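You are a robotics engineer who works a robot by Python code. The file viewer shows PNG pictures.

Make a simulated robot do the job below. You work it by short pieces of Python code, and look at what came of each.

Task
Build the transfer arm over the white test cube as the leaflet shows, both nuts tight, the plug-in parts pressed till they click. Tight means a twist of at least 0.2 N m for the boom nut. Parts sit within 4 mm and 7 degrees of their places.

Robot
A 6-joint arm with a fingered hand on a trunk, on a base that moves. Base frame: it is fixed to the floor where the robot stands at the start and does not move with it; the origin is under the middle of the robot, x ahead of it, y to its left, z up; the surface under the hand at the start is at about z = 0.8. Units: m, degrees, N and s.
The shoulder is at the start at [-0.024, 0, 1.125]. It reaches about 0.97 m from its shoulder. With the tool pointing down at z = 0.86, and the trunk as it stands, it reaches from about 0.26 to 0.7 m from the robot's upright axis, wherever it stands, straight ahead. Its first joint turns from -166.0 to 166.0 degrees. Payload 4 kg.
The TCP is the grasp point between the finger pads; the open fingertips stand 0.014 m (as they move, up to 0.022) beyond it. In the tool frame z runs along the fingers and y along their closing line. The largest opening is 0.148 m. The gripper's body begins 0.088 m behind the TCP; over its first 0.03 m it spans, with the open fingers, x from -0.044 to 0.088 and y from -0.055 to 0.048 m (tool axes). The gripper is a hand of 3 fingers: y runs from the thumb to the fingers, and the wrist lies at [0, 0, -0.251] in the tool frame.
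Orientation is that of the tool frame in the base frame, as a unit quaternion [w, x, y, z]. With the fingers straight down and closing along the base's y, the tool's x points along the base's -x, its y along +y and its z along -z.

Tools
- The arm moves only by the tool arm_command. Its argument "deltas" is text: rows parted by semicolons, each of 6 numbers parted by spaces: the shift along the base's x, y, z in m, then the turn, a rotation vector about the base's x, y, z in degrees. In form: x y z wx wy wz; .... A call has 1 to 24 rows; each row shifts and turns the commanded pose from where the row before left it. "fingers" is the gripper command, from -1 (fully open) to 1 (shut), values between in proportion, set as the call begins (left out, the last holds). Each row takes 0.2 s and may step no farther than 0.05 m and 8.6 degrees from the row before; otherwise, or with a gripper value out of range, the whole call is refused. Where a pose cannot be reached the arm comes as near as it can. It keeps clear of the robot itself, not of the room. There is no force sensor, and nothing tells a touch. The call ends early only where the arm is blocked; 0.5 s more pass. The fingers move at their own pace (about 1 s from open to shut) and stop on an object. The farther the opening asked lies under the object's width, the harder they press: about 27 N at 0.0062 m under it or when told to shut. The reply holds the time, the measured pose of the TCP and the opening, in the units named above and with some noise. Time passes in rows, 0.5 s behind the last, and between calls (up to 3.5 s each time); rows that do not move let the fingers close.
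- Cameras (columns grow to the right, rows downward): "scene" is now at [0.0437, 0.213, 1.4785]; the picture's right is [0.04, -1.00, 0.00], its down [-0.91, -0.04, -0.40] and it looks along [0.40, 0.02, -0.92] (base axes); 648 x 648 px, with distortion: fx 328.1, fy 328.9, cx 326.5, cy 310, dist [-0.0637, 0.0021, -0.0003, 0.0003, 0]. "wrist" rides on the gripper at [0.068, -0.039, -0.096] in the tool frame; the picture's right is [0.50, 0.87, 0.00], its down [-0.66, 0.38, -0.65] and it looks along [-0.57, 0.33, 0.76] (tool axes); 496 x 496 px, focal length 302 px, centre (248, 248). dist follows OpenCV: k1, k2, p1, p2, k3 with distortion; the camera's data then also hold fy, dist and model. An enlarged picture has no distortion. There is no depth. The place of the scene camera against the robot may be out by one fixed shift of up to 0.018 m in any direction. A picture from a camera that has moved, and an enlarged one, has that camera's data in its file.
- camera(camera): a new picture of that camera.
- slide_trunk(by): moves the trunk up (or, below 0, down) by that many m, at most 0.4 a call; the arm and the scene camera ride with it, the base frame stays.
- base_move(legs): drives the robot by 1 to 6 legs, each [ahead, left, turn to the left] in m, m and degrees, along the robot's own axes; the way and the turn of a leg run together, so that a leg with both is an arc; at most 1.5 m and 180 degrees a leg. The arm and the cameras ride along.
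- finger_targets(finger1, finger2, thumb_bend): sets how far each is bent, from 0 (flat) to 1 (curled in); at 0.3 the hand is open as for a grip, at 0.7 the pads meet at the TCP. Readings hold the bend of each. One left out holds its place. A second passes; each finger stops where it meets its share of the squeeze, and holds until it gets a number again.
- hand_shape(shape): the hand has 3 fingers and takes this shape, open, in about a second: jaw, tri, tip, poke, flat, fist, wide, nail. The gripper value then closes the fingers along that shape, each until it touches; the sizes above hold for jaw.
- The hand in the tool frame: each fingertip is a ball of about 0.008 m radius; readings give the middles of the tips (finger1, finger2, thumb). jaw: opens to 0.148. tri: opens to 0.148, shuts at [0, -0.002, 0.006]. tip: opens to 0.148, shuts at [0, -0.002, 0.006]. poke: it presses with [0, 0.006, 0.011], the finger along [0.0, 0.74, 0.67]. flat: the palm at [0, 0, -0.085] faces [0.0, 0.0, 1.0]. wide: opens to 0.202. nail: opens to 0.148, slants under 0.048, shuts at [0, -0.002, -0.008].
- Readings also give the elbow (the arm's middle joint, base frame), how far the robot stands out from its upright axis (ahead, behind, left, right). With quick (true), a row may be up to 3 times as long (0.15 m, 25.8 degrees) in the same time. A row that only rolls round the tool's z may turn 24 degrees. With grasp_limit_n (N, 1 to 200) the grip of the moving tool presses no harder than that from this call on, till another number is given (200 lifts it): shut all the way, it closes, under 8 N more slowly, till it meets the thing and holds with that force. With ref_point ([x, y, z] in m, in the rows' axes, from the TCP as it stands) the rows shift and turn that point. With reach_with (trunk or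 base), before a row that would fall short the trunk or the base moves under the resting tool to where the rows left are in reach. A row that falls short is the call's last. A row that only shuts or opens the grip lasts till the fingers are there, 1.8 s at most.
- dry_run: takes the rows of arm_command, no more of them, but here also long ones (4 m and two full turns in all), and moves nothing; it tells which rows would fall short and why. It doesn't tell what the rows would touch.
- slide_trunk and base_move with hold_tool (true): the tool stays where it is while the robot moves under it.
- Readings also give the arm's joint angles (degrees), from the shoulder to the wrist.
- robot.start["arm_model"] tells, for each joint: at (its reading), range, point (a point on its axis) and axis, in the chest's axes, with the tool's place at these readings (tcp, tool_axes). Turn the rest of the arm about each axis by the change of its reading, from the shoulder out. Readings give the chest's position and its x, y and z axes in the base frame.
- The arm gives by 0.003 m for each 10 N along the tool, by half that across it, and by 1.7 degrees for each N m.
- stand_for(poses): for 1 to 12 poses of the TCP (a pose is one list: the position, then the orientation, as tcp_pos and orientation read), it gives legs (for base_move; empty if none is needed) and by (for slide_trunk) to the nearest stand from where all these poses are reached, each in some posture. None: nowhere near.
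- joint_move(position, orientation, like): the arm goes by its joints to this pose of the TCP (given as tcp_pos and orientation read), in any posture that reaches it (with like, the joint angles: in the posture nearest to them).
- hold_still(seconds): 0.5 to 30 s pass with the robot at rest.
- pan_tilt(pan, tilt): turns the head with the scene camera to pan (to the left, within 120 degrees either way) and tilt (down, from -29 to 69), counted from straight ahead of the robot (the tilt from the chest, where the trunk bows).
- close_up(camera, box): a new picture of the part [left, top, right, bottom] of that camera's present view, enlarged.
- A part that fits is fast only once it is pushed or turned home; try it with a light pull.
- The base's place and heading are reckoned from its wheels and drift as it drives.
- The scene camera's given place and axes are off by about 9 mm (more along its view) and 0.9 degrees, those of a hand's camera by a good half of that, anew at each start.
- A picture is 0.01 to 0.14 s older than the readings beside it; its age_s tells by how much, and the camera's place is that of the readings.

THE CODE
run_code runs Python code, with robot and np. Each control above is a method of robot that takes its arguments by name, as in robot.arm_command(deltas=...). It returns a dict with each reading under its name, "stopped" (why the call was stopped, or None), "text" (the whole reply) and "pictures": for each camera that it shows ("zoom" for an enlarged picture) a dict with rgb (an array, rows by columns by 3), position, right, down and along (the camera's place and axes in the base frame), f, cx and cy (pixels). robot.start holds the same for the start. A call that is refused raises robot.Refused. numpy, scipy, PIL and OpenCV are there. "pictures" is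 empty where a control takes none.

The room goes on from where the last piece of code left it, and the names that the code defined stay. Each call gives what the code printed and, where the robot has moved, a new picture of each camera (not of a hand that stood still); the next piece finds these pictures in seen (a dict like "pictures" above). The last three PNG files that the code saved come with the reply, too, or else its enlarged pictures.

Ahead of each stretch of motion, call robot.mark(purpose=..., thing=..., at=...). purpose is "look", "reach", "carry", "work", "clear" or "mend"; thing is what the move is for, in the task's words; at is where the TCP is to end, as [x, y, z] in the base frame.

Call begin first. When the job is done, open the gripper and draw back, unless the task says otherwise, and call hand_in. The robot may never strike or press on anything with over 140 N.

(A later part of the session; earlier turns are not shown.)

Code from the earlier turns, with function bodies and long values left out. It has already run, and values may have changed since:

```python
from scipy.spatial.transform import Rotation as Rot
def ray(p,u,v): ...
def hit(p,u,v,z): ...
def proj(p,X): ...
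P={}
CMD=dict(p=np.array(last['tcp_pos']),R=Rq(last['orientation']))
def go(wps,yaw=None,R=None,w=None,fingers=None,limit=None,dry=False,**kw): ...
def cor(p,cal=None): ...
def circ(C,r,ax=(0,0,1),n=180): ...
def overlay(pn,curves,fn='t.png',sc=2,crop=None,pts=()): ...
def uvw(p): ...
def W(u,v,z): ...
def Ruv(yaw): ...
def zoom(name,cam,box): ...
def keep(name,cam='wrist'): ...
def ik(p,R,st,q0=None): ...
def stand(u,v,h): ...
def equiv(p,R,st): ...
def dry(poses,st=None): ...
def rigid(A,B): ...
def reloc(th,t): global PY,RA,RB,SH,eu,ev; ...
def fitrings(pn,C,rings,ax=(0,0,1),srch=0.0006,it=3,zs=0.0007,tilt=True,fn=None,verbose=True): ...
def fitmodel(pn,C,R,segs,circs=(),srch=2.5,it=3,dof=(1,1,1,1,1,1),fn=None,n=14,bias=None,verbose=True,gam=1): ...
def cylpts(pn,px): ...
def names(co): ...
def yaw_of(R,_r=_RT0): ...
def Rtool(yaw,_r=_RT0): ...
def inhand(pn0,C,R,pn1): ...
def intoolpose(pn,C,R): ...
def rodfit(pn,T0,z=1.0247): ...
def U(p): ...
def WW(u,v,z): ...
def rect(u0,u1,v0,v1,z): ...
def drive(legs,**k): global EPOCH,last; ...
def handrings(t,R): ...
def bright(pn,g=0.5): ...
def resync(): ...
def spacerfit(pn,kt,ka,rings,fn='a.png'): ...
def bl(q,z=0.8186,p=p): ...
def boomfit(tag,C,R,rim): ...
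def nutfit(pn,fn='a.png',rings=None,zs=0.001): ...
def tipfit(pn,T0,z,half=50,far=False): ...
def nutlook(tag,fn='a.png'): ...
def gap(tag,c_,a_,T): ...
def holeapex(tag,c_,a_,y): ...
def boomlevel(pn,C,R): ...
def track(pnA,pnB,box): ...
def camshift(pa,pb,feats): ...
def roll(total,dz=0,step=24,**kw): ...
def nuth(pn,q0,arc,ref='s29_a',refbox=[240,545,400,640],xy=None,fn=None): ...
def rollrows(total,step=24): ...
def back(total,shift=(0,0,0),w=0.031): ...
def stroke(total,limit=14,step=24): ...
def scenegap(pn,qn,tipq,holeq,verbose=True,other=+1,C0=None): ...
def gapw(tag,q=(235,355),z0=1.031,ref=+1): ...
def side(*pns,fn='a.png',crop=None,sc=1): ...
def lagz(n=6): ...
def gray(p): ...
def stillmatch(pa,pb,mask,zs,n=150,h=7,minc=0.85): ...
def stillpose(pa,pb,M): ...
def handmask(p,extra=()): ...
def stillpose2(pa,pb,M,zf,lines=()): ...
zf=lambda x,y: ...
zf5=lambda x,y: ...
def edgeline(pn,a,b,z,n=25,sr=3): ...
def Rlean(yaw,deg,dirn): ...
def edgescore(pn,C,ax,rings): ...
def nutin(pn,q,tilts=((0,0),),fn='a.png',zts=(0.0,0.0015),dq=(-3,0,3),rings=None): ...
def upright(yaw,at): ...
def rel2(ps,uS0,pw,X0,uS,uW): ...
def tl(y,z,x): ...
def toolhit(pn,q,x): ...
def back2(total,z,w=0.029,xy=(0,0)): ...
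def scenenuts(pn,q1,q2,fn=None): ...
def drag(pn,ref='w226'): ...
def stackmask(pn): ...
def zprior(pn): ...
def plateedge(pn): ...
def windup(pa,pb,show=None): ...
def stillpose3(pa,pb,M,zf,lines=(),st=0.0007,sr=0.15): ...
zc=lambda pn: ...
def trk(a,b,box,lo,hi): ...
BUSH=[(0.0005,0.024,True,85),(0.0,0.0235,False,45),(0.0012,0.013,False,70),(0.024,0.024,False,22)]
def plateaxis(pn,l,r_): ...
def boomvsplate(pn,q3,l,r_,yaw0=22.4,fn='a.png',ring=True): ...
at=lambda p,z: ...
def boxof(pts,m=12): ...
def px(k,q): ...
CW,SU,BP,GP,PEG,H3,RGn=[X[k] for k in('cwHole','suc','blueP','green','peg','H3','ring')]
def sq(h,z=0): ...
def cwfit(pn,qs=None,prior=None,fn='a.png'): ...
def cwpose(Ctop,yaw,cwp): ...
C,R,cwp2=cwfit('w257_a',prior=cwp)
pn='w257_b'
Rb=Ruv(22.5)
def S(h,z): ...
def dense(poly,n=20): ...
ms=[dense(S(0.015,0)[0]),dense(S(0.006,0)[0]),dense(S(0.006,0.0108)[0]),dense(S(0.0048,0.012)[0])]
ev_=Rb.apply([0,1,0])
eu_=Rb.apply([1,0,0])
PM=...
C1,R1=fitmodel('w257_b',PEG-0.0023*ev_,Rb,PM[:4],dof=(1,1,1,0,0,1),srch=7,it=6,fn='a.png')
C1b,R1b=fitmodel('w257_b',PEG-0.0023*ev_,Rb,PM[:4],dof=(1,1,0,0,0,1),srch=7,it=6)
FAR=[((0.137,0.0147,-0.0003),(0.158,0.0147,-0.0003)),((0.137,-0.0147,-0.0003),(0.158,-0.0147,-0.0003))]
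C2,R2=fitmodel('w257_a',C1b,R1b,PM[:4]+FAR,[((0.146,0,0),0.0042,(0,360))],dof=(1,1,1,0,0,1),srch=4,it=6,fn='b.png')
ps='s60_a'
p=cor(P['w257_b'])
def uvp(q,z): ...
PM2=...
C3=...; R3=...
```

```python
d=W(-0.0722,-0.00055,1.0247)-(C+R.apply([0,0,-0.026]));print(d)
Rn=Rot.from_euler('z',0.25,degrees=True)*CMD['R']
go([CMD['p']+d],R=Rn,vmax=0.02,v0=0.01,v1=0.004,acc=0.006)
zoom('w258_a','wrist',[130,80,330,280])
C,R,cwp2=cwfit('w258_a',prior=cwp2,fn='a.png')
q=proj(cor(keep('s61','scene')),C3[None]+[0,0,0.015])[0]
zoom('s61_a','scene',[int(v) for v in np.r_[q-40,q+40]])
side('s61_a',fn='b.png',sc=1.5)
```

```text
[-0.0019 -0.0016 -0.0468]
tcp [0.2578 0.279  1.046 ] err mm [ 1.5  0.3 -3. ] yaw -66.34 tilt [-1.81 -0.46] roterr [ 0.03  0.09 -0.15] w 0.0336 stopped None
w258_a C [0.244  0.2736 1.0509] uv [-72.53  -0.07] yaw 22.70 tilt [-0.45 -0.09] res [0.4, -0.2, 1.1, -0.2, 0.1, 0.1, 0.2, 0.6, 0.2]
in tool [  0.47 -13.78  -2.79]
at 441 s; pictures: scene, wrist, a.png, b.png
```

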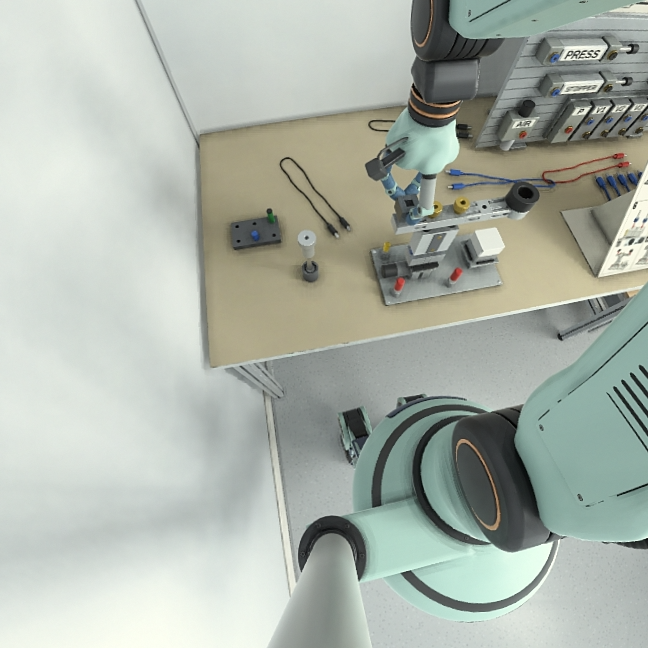

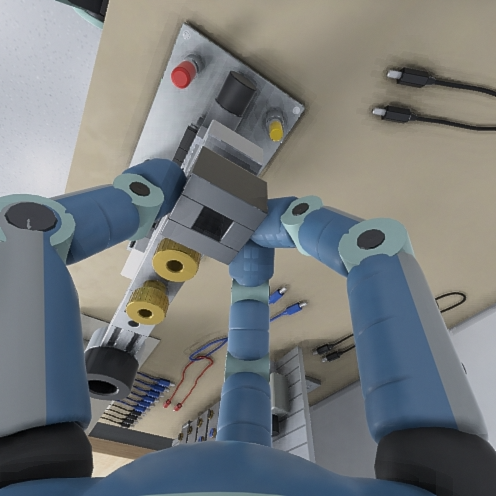

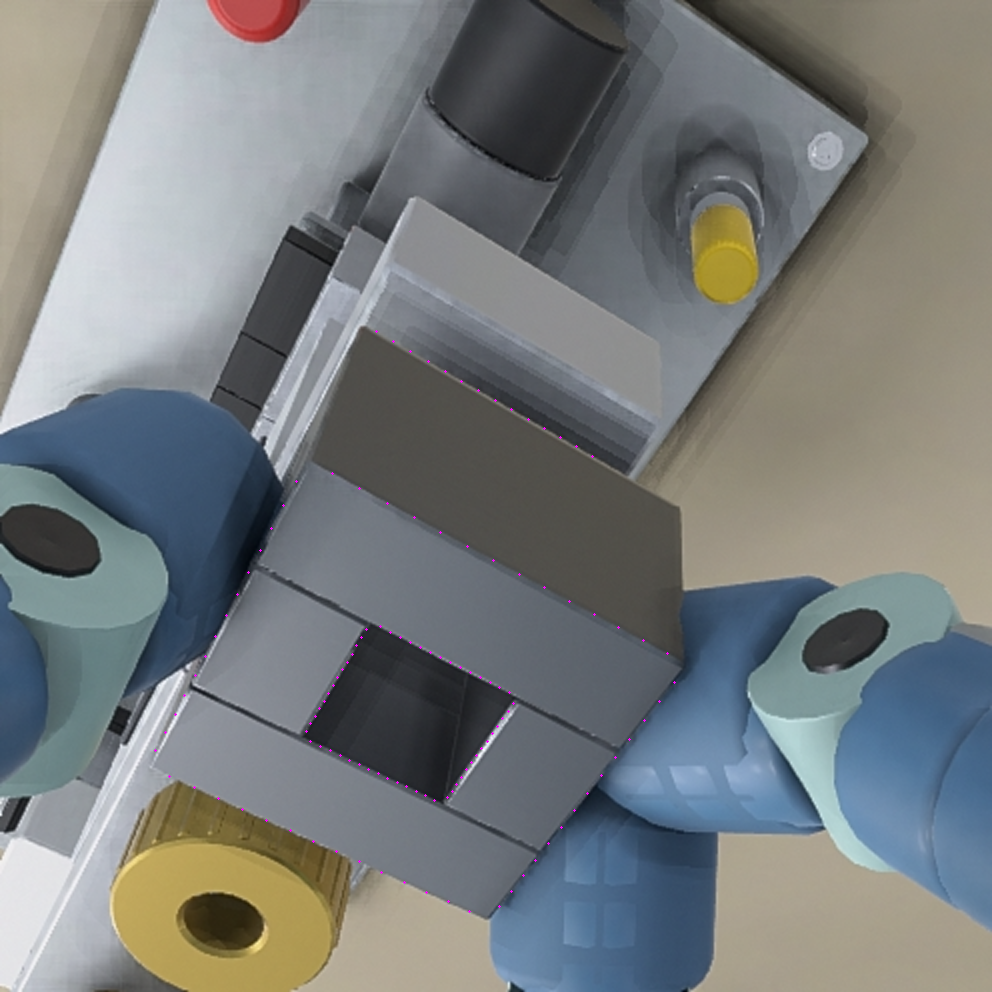

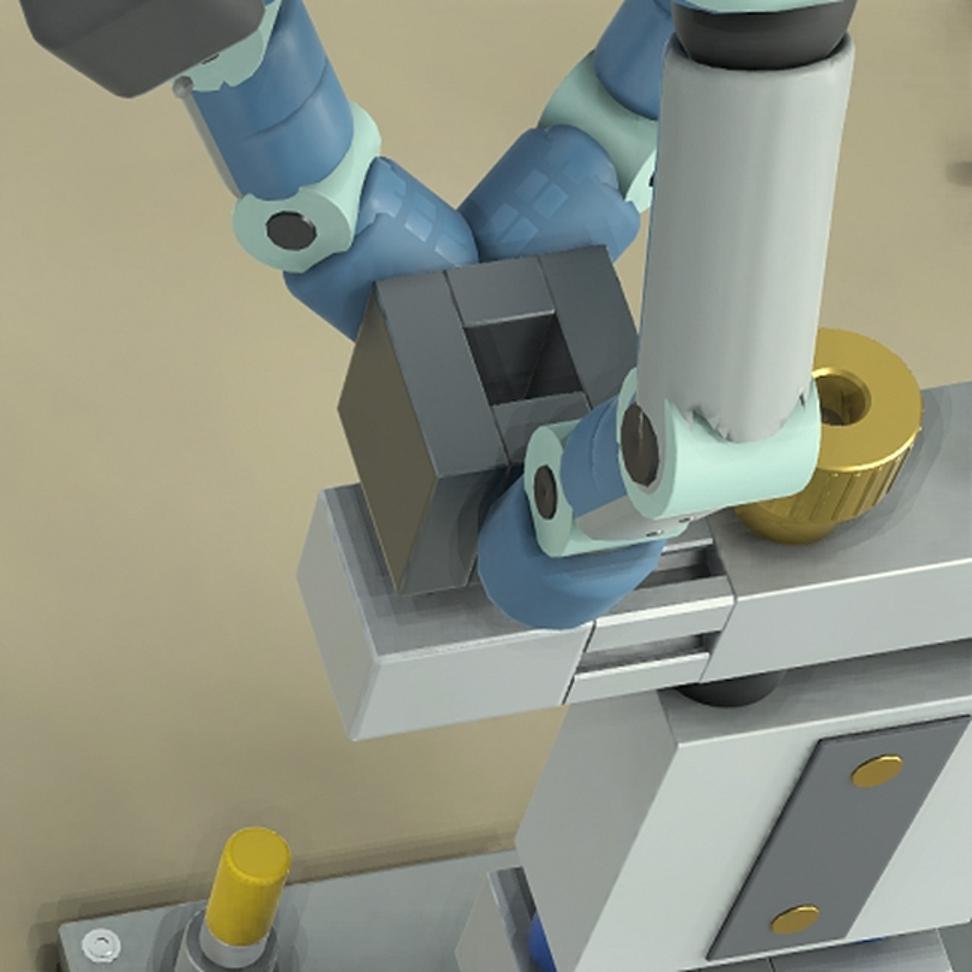

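```python
p=cor(P['w258_a']);pS=cor(P['s61_a'])
zb=(C+R.apply([0,0,-0.026]))[2];print(zb)
def uvq(p,q,z,sc): return np.round(uvw(hit(p,q[0]/sc,q[1]/sc,z))[:2]*1e3,2)
for z0 in (1.0075,1.0087):
    a=[uvq(p,q,z0-0.0006,2) for q in [(392,260),(661,418)]];b=[uvq(p,q,zb+0.0003,2) for q in [(366,327),(680,508)]]
    print('wrist boom',a,np.mean(a,0),'weight',b,np.mean(b,0))
    a=[uvq(pS,q,z0-0.0003,1.5) for q in [(325,488),(381,658)]];b=[uvq(pS,q,zb+0.0003,1.5) for q in [(339,408),(402,594)]]
    print('scene boom',a,np.mean(a,0),'weight',b,np.mean(b,0))
```

```text
1.0249048871179258
wrist boom [array([-87.93, -14.58]), array([-87.28,  15.15])] [-87.605   0.285] weight [array([-88.8 , -14.86]), array([-87.9,  16.5])] [-88.35   0.82]
scene boom [array([-86.48,  16.43]), array([-87.06, -12.97])] [-86.77   1.73] weight [array([-87.97,  16.14]), array([-88.47, -15.29])] [-88.22    0.425]
wrist boom [array([-88.39, -14.63]), array([-87.75,  14.84])] [-88.07    0.105] weight [array([-88.8 , -14.86]), array([-87.9,  16.5])] [-88.35   0.82]
scene boom [array([-86.96,  15.58]), array([-87.54, -13.74])] [-87.25   0.92] weight [array([-87.97,  16.14]), array([-88.47, -15.29])] [-88.22    0.425]
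at 441 s; pictures: none, as the robot has not moved
```

```python
c=CMD['p']+0.0003*eu_-0.0005*ev_
go([c-[0,0,0.003],c-[0,0,0.0115]],vmax=0.003,v0=0.003,v1=0.002,rad=0.001)
zoom('w259_a','wrist',[130,80,330,280])
C,R,cwp3=cwfit('w259_a',prior=cwp2,fn='a.png')
zoom('s62_a','scene',[int(v) for v in np.r_[q-40,q+40]]);side('s62_a',fn='b.png',sc=1.5)
```

```text
tcp [0.2578 0.2785 1.034 ] err mm [ 1.9  0.3 -3.5] yaw -66.34 tilt [-1.74 -0.37] roterr [ 0.13  0.02 -0.15] w 0.0336 stopped None
w259_a C [0.2437 0.2731 1.0396] uv [-72.16  -0.59] yaw 22.14 tilt [ 0.28 -0.13] res [0.4, -0.2, 0.5, -0.2, 0.1, 0.3, 0.2, 0.4, 0.1]
in tool [  0.46 -13.78  -2.82]
at 443 s; pictures: scene, wrist, a.png, b.png
```

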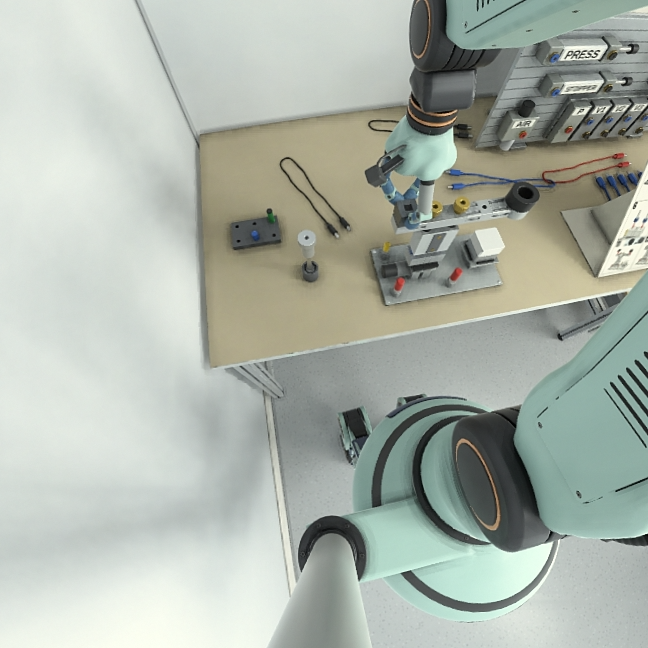

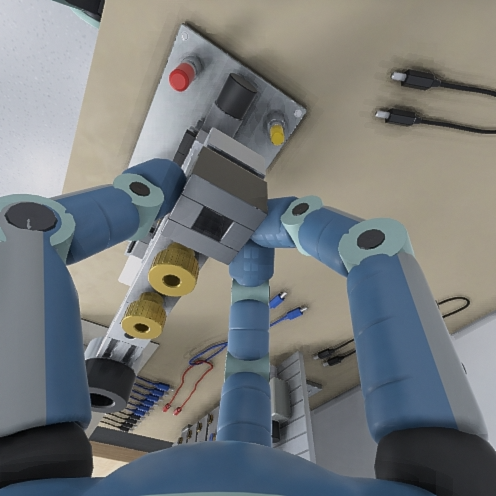

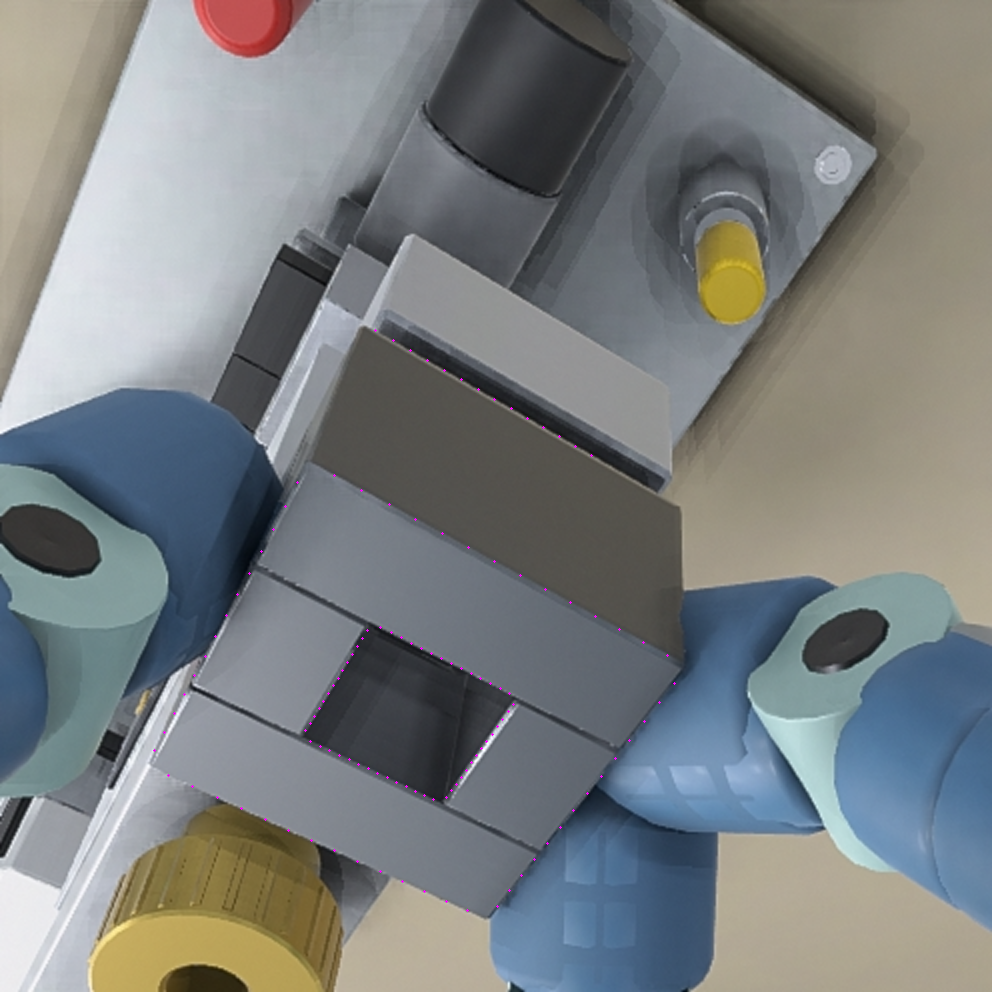

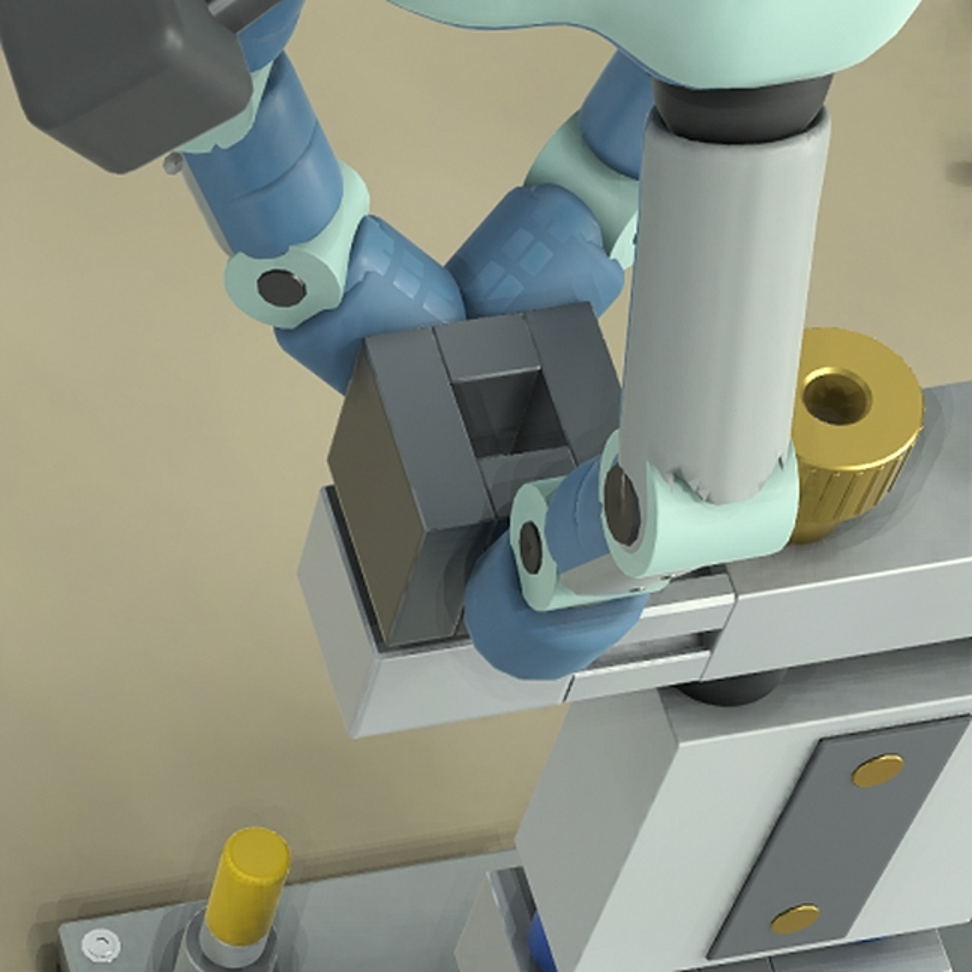

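```python
c=CMD['p'].copy()
go([c-[0,0,0.0047]],vmax=0.002,v0=0.002,v1=0.001)
zoom('w260_a','wrist',[130,80,330,280])
C,R,cwp4=cwfit('w260_a',prior=cwp3,fn='a.png')
zoom('s63_a','scene',[int(v) for v in np.r_[q-40,q+40]]);side('s63_a',fn='b.png',sc=1.5)
```

```text
tcp [0.2569 0.2791 1.0302] err mm [ 1.   0.9 -2.6] yaw -66.34 tilt [-1.74 -0.37] roterr [ 0.13  0.02 -0.15] w 0.0336 stopped None
w260_a C [0.2439 0.2732 1.0347] uv [-72.14  -0.3 ] yaw 22.25 tilt [0.11 0.48] res [0.1, 0.0, 0.4, -0.1, -0.0, 0.2, -0.1, 0.4, 0.0]
in tool [  0.14 -13.56  -2.43]
at 444 s; pictures: scene, wrist, a.png, b.png
```

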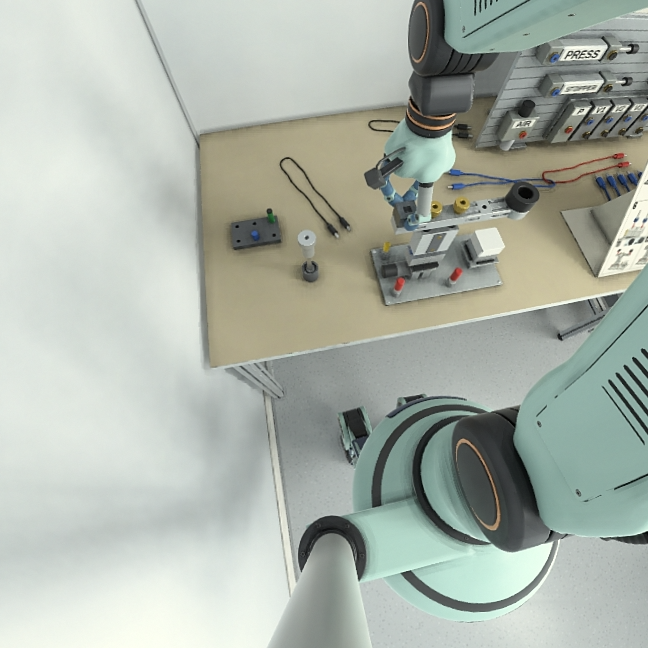

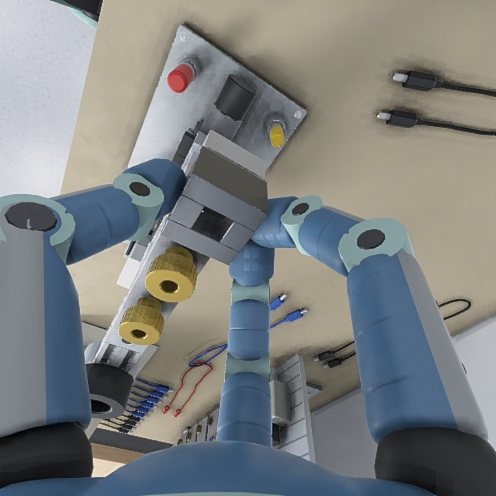

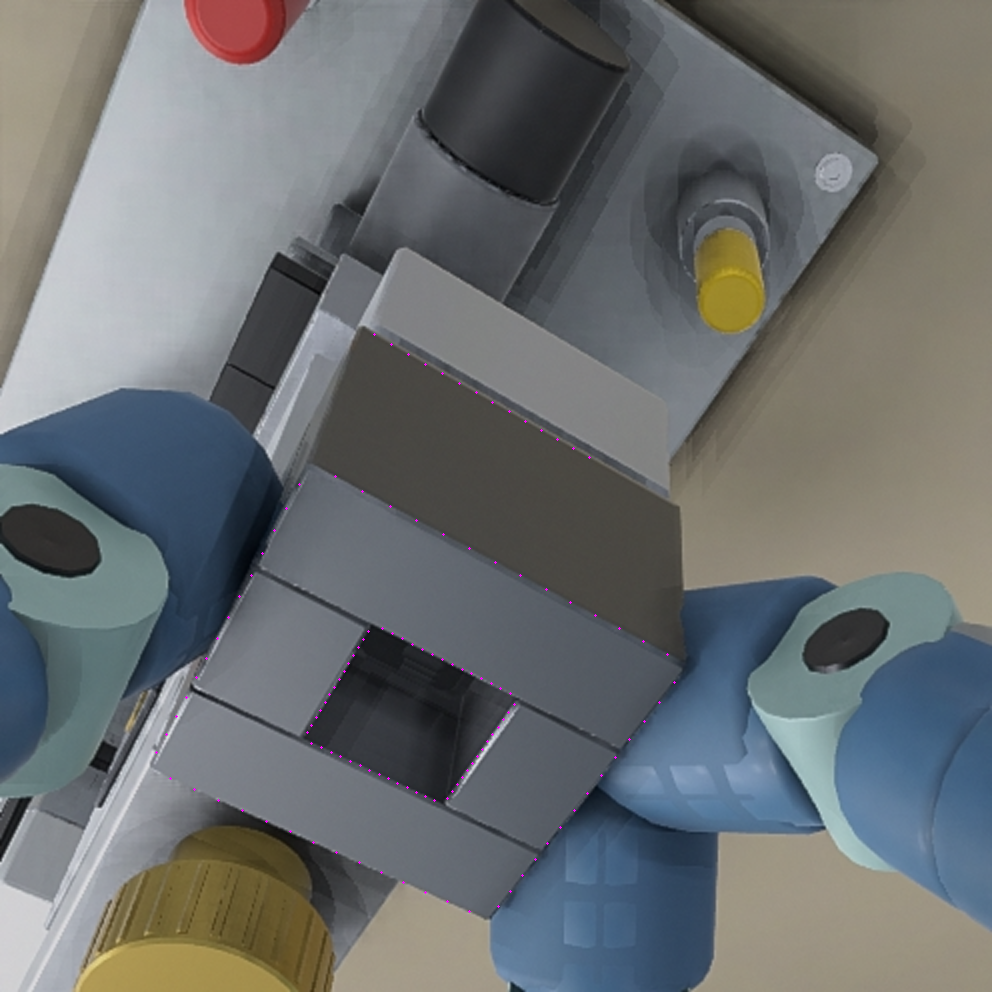

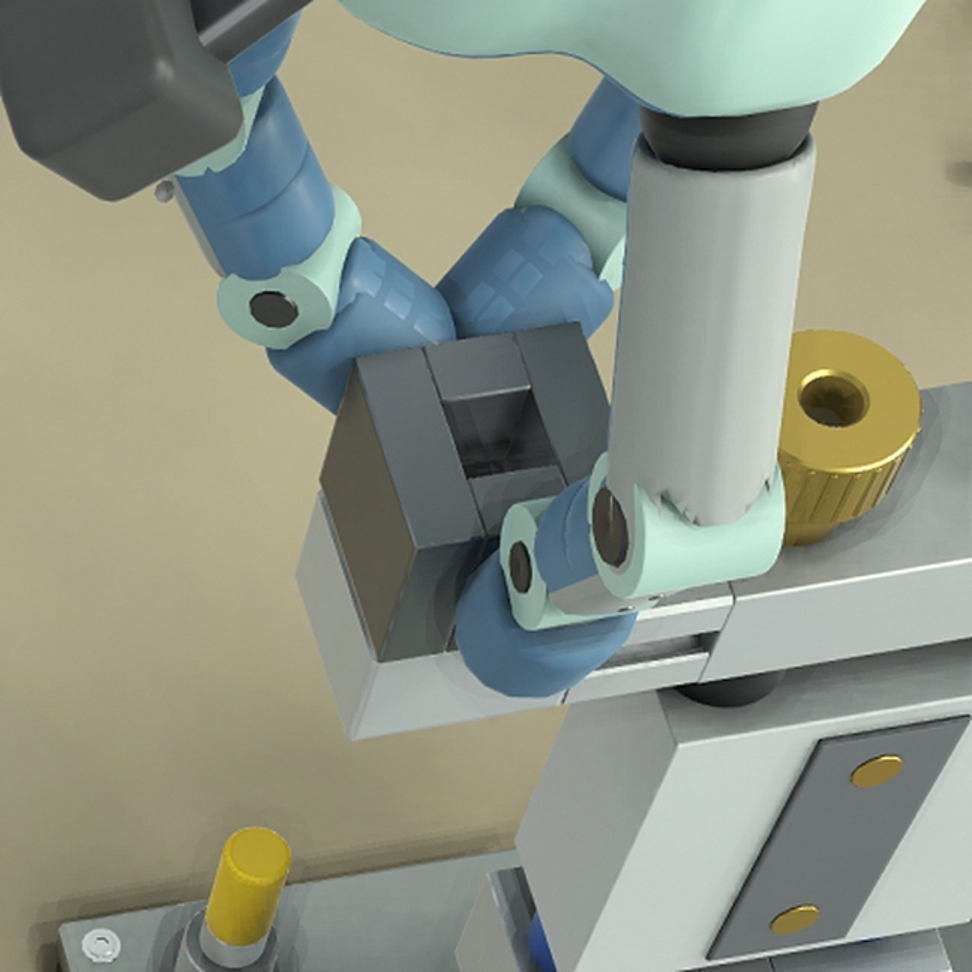

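```python
zoom('s63_su','scene',[275,222,345,292]);zoom('s63_pl','scene',[222,195,292,265]);zoom('s63_r','scene',[470,170,570,270])
pS=cor(P['s63_su'])
overlay('s63_su',[circ(SU,0.020),circ(at(SU,0.7985),0.02),np.linspace(SU,at(SU,0.7985),30)],'a.png')
overlay('s63_pl',[circ(BP,0.007),circ(GP,0.007),circ(at(BP,0.811),0.007),circ(at(GP,0.811),0.007)],'b.png')
overlay('s63_r',[circ(at(RGn,1.0327),0.024),circ(at(RGn,1.0327),0.0142),circ(at(RGn,0.895),0.02)],'c.png')
print([k for k in P if 'su' in k.lower() or 'pl' in k.lower()])
```

```text
['s63_su', 's63_pl']
at 444 s; pictures: a.png, b.png, c.png
```

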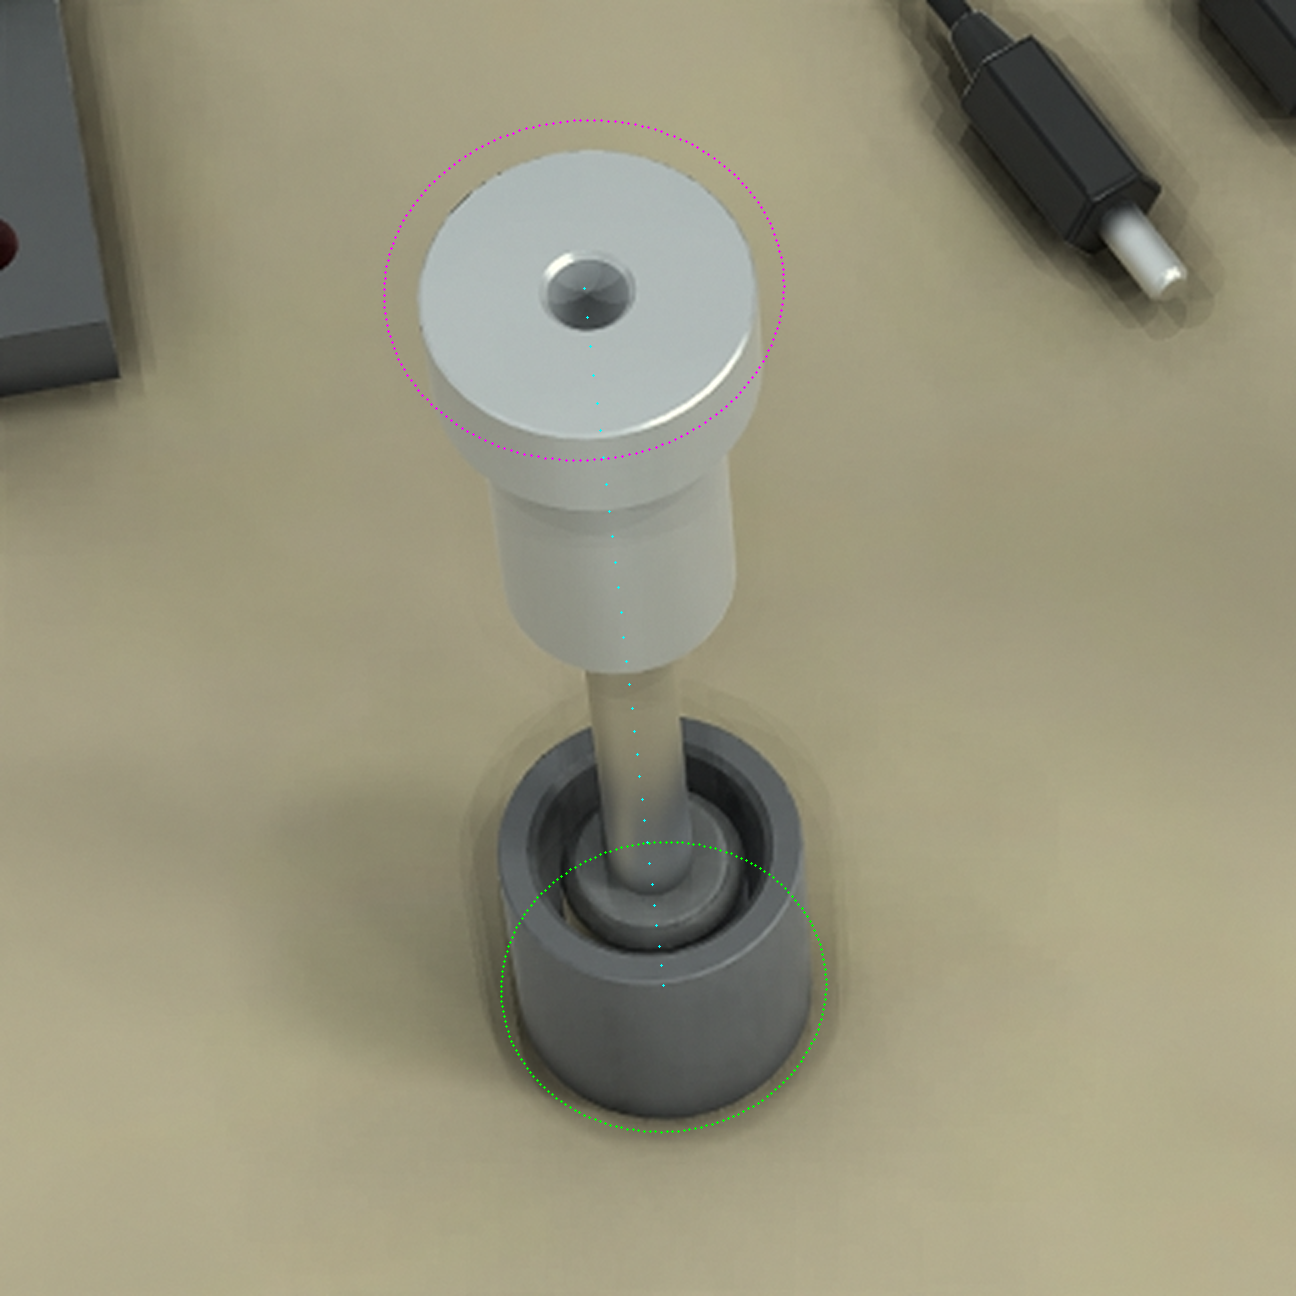

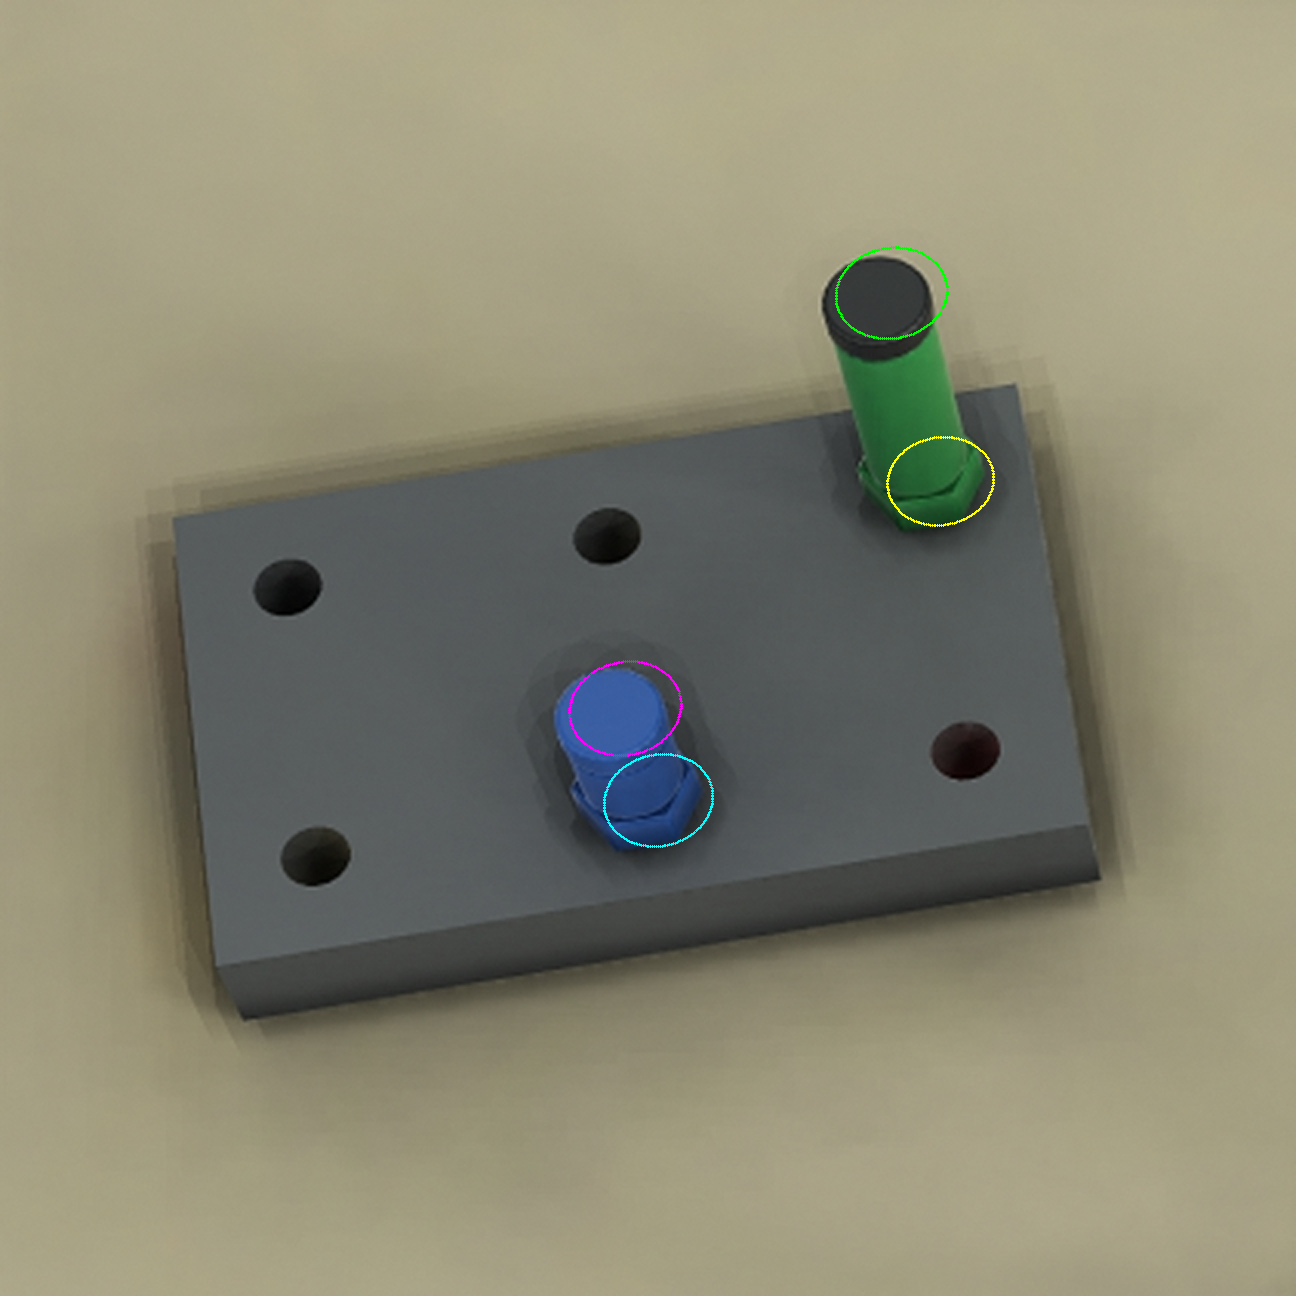

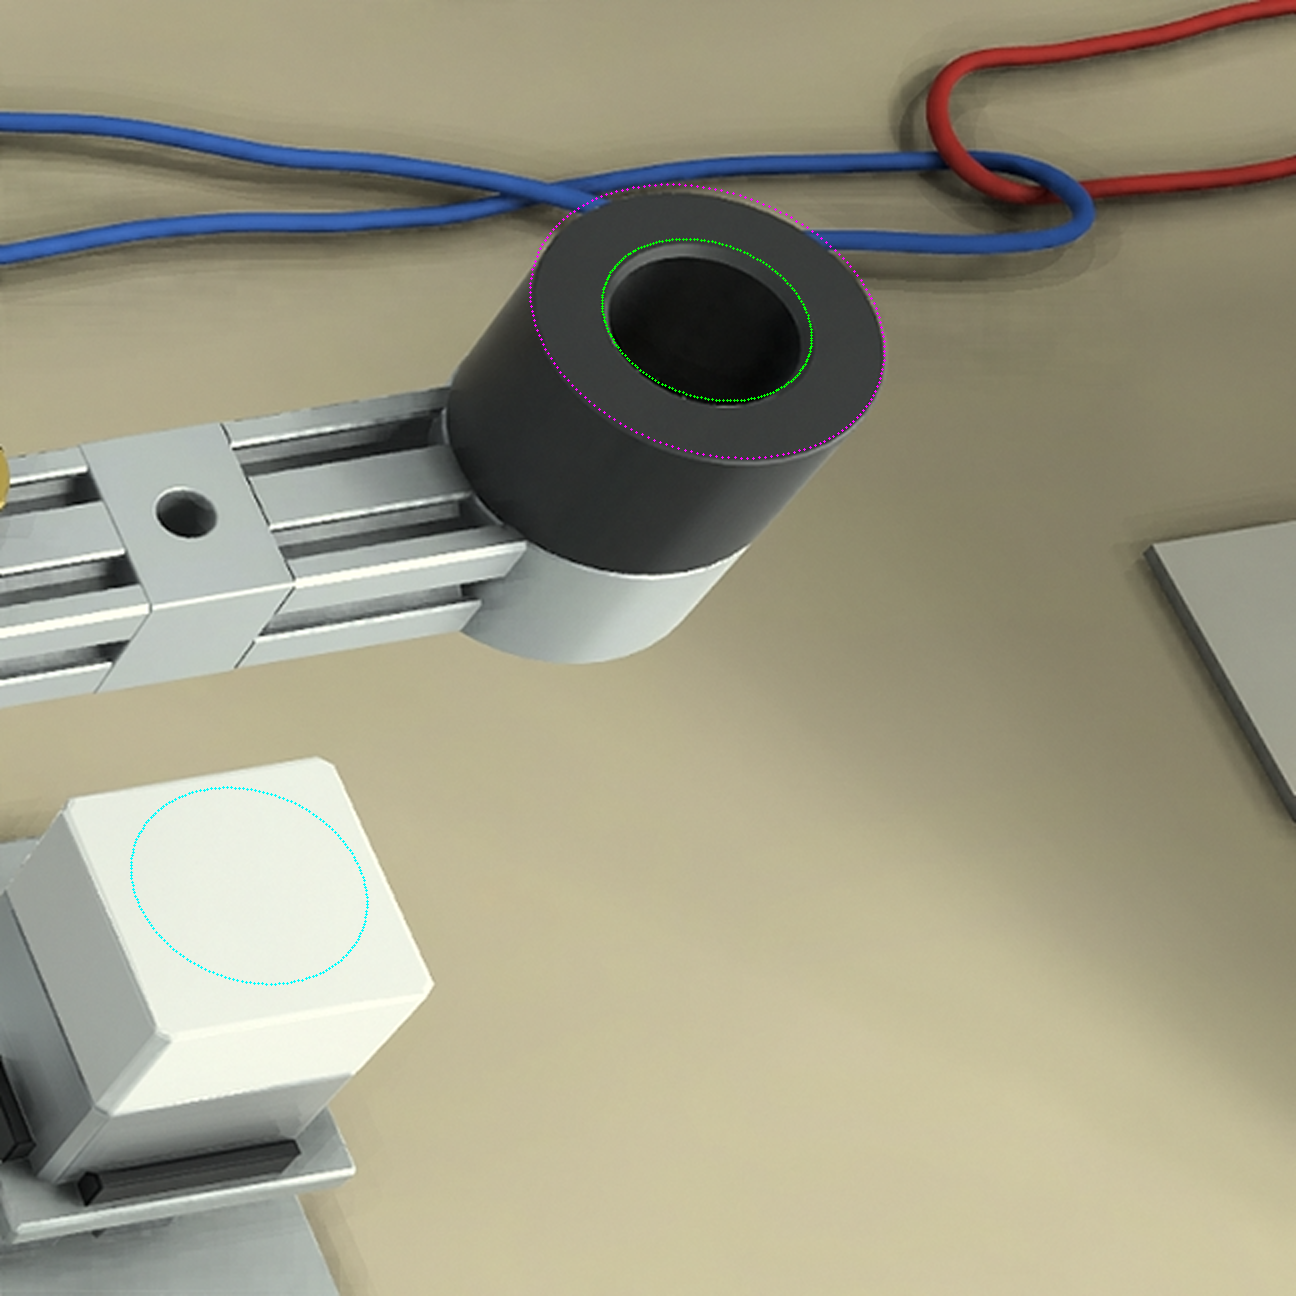

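```python
SUs=hit(cor(P['s63_su']),587/2,292/2,0.9487);print(SUs,SU)
c=CMD['p'].copy()
robot.mark(purpose='clear',thing='counterweight',at=at(c,1.075).tolist())
last=robot.finger_targets(finger1=0.61,finger2=0.61);print(last['fingertips'],last['bend'])
zoom('s64_a','scene',[int(v) for v in np.r_[q-40,q+40]])
tg=at((SU+SUs)/2,0.975)
robot.mark(purpose='reach',thing='suction cup',at=at(tg,0.951).tolist())
wps=[at(c,1.085),at(c+(tg-c)*0.9,1.075),tg]
go(wps,yaw=-66,rad=[0.025,0.06],dry=True)
go(wps,yaw=-66,rad=[0.025,0.06],w=0.066,v0=0.002,acc=0.009,rwin=(0.15,1))
zoom('w261_a','wrist',[150,110,350,310]);side('w261_a',fn='a.png',sc=2)
zoom('s65_a','scene',[380,160,560,300]);side('s65_a',fn='b.png',sc=1.5)
```

```text
[0.2145 0.4381 0.9487] [0.2149 0.4386 0.9487]
[[0.0257, 0.0114, 0.0067], [-0.0242, 0.0123, 0.0064], [0.0001, -0.0229, 0.0027]] [0.59, 0.6, 0.6]
9 every row is in reach
tcp [0.2157 0.4403 0.9714] err mm [ 1.   1.9 -3.6] yaw -66.08 tilt [-0.22 -0.13] roterr [-0.13  0.22 -0.08] w 0.0653 stopped None
at 448 s; pictures: scene, wrist, a.png, b.png
```

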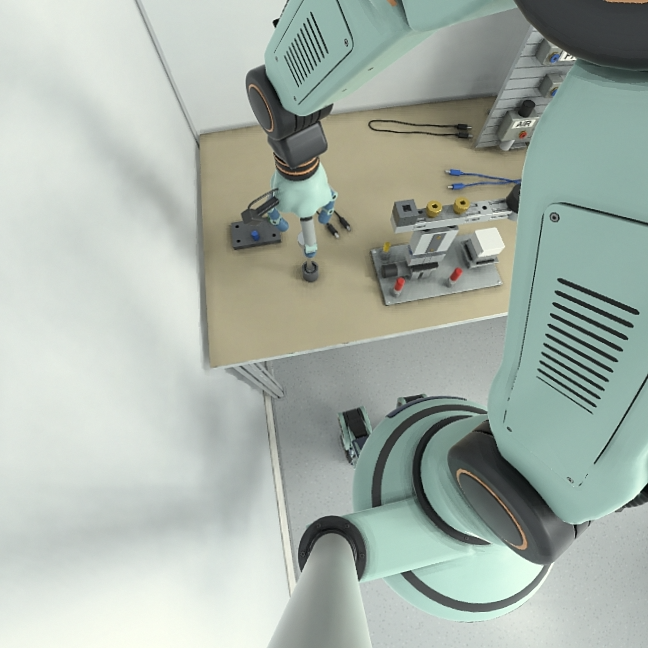

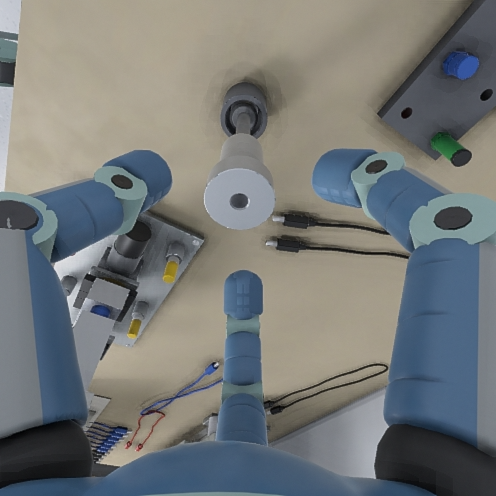

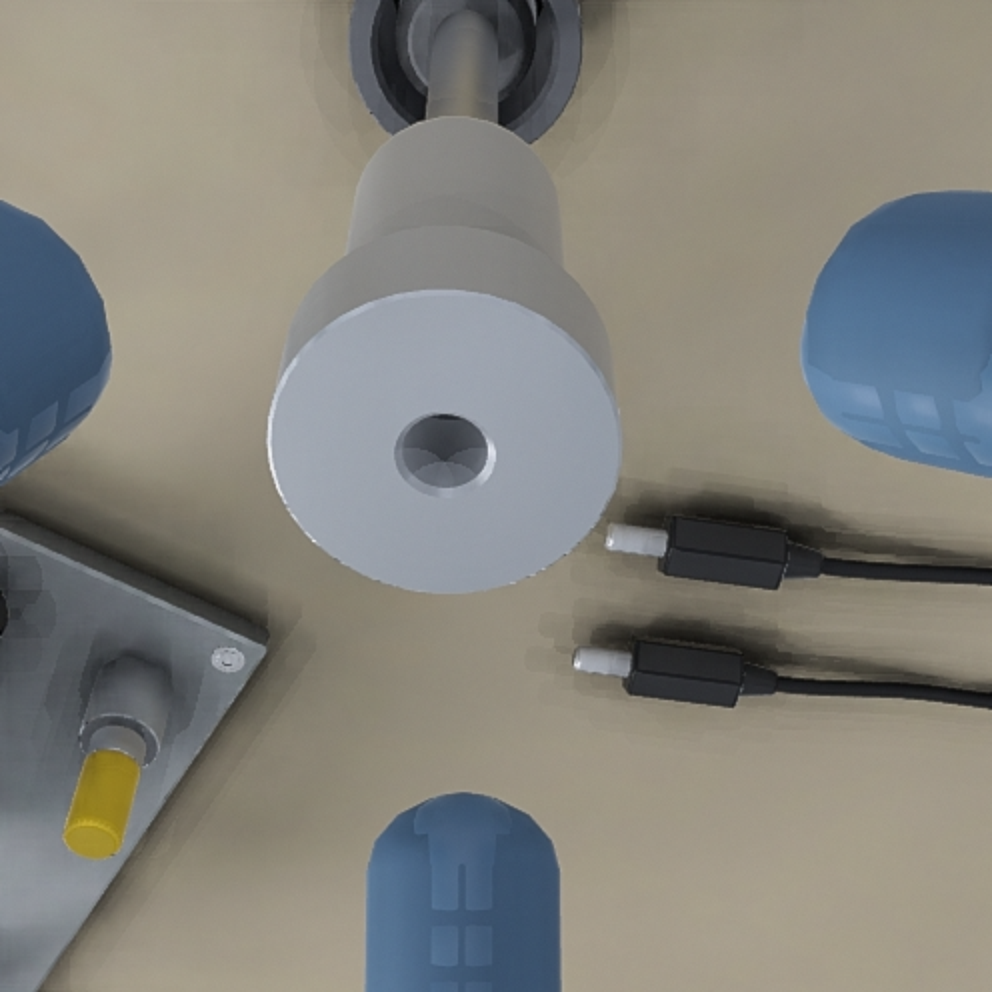

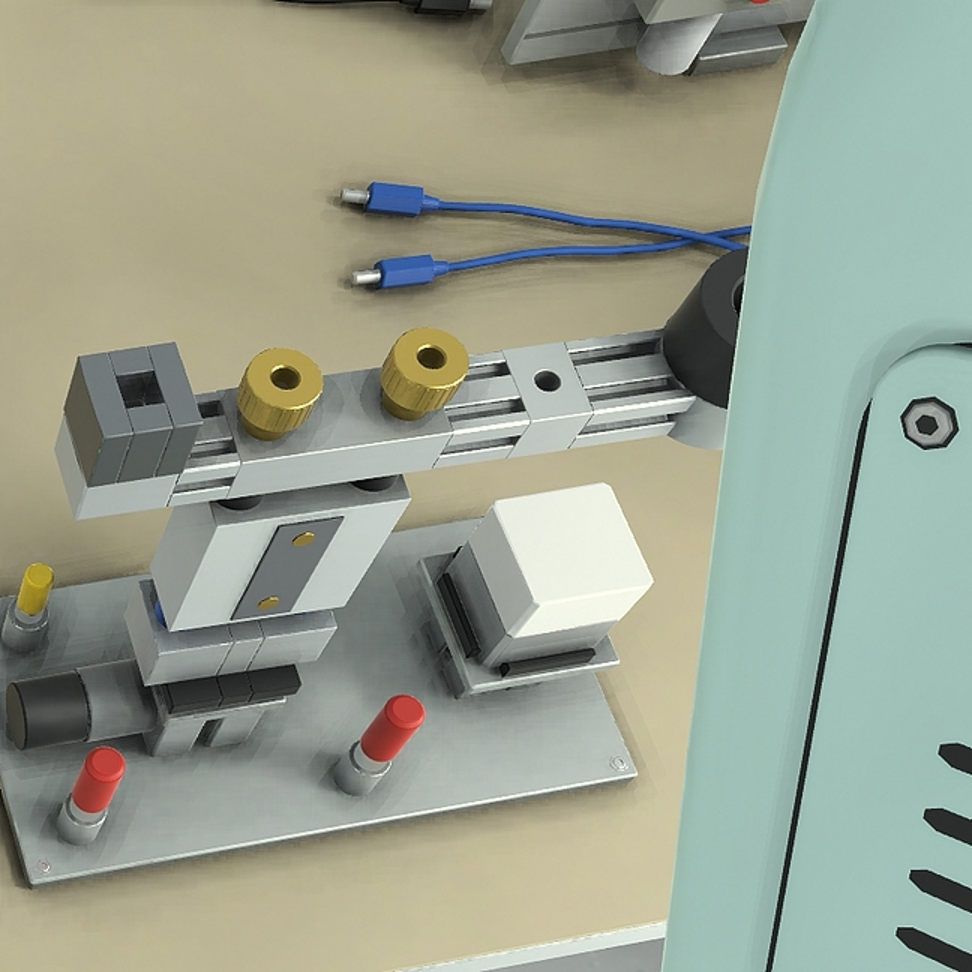

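```python
side('s63_a','s64_a',fn='a.png')
pS=cor(P['s65_a'])
for nm,qq,z in [('H3',(547,380),1.0087),('nut2',(431,357),1.0308),('nut1',(284,377),1.0308),('cw',(140,388),1.0347)]:
    print(nm,uvq(pS,qq,z,1.5))
print('before: H3',uvq(cor(P['s63_r']),(186,512),1.0087,2),'nut1',uvq(cor(P['s63_a']),(832,398),1.0308,1.5),'cw',uvq(cor(P['s63_a']),(500,435),1.0347,1.5))
print(BUSH)
```

```text
H3 [72.33 -4.58]
nut2 [23.34 -2.81]
nut1 [-24.79  -0.08]
cw [-72.31   2.94]
before: H3 [72.59 -2.93] nut1 [-24.46  -1.07] cw [-72.09   0.06]
[(0.0005, 0.024, True, 85), (0.0, 0.0235, False, 45), (0.0012, 0.013, False, 70), (0.024, 0.024, False, 22)]
at 448 s; pictures: a.png
```

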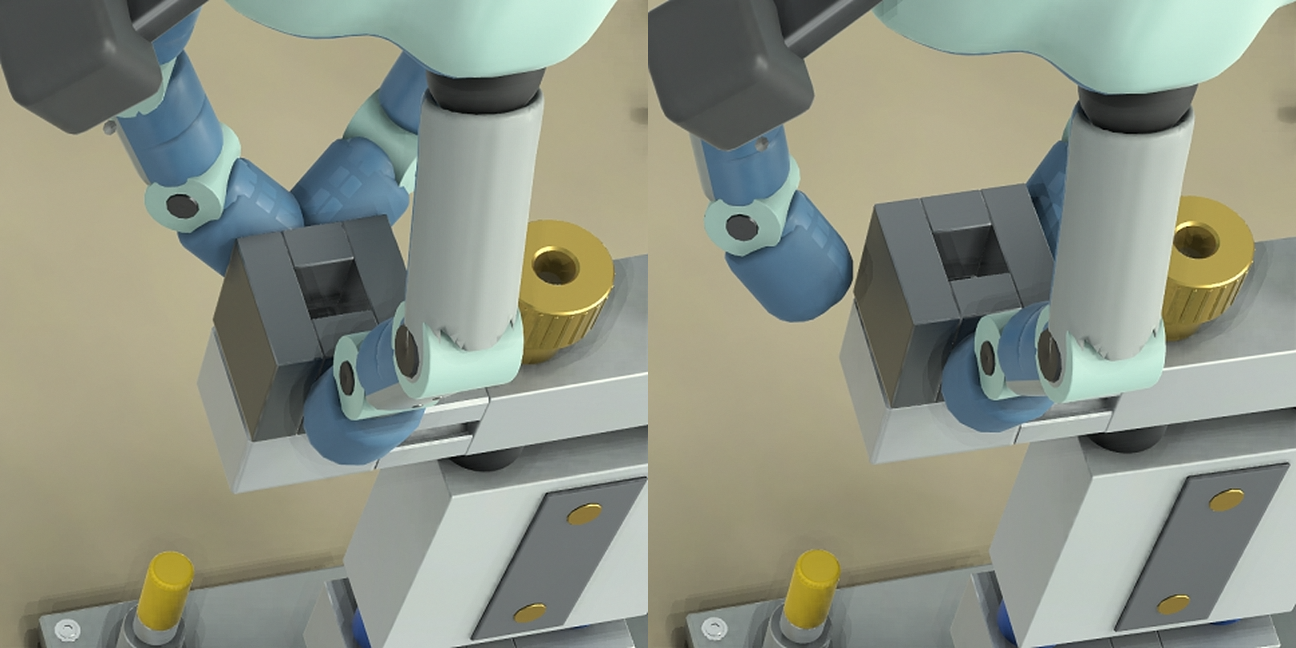

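```python
zoom('w261_b','wrist',[165,65,325,225+10-10])
p=cor(P['w261_a']);pS=cor(P['s63_su'])
d1=ray(p,446/2,455/2);d2=ray(pS,587/2,291/2)
A=np.c_[d1,-d2];t=np.linalg.lstsq(A,pS['position']-p['position'],rcond=None)[0];X1=p['position']+d1*t[0];X2=pS['position']+d2*t[1];print(X1,X2)
for z in (0.9475,0.9487,0.950):
    a,b=hit(p,267/2,440/2,z),hit(p,622/2,440/2,z);print(z,hit(p,446/2,455/2,z),np.linalg.norm(a-b),np.linalg.norm(hit(p,395/2,455/2,z)-hit(p,497/2,455/2,z)))
Ct=hit(p,446/2,455/2,0.9487)
SUR=[(0.0005,0.017,True,80),(0.0,0.0165,False,50),(0.014,0.017,False,40),(0.05,0.0125,False,50)]
overlay('w261_a',[circ(Ct-[0,0,h],r) for h,r,_,_ in SUR]+[circ(Ct,0.005)],'a.png')
overlay('s63_su',[circ(SUs-[0,0,h],r) for h,r,_,_ in SUR]+[circ(SUs-[0,0,0.122],0.011),circ(SUs-[0,0,0.118],0.0185)],'b.png')
```

```text
[0.2136 0.4379 0.9498] [0.2138 0.4379 0.95  ]
0.9475 [0.2147 0.437  0.9475] 0.03437362023355536 0.00995306148694272
0.9487 [0.2141 0.4375 0.9487] 0.03404185574433173 0.00985699734420794
0.95 [0.2135 0.438  0.95  ] 0.03368244421433953 0.0097529278562453
at 448 s; pictures: a.png, b.png
```

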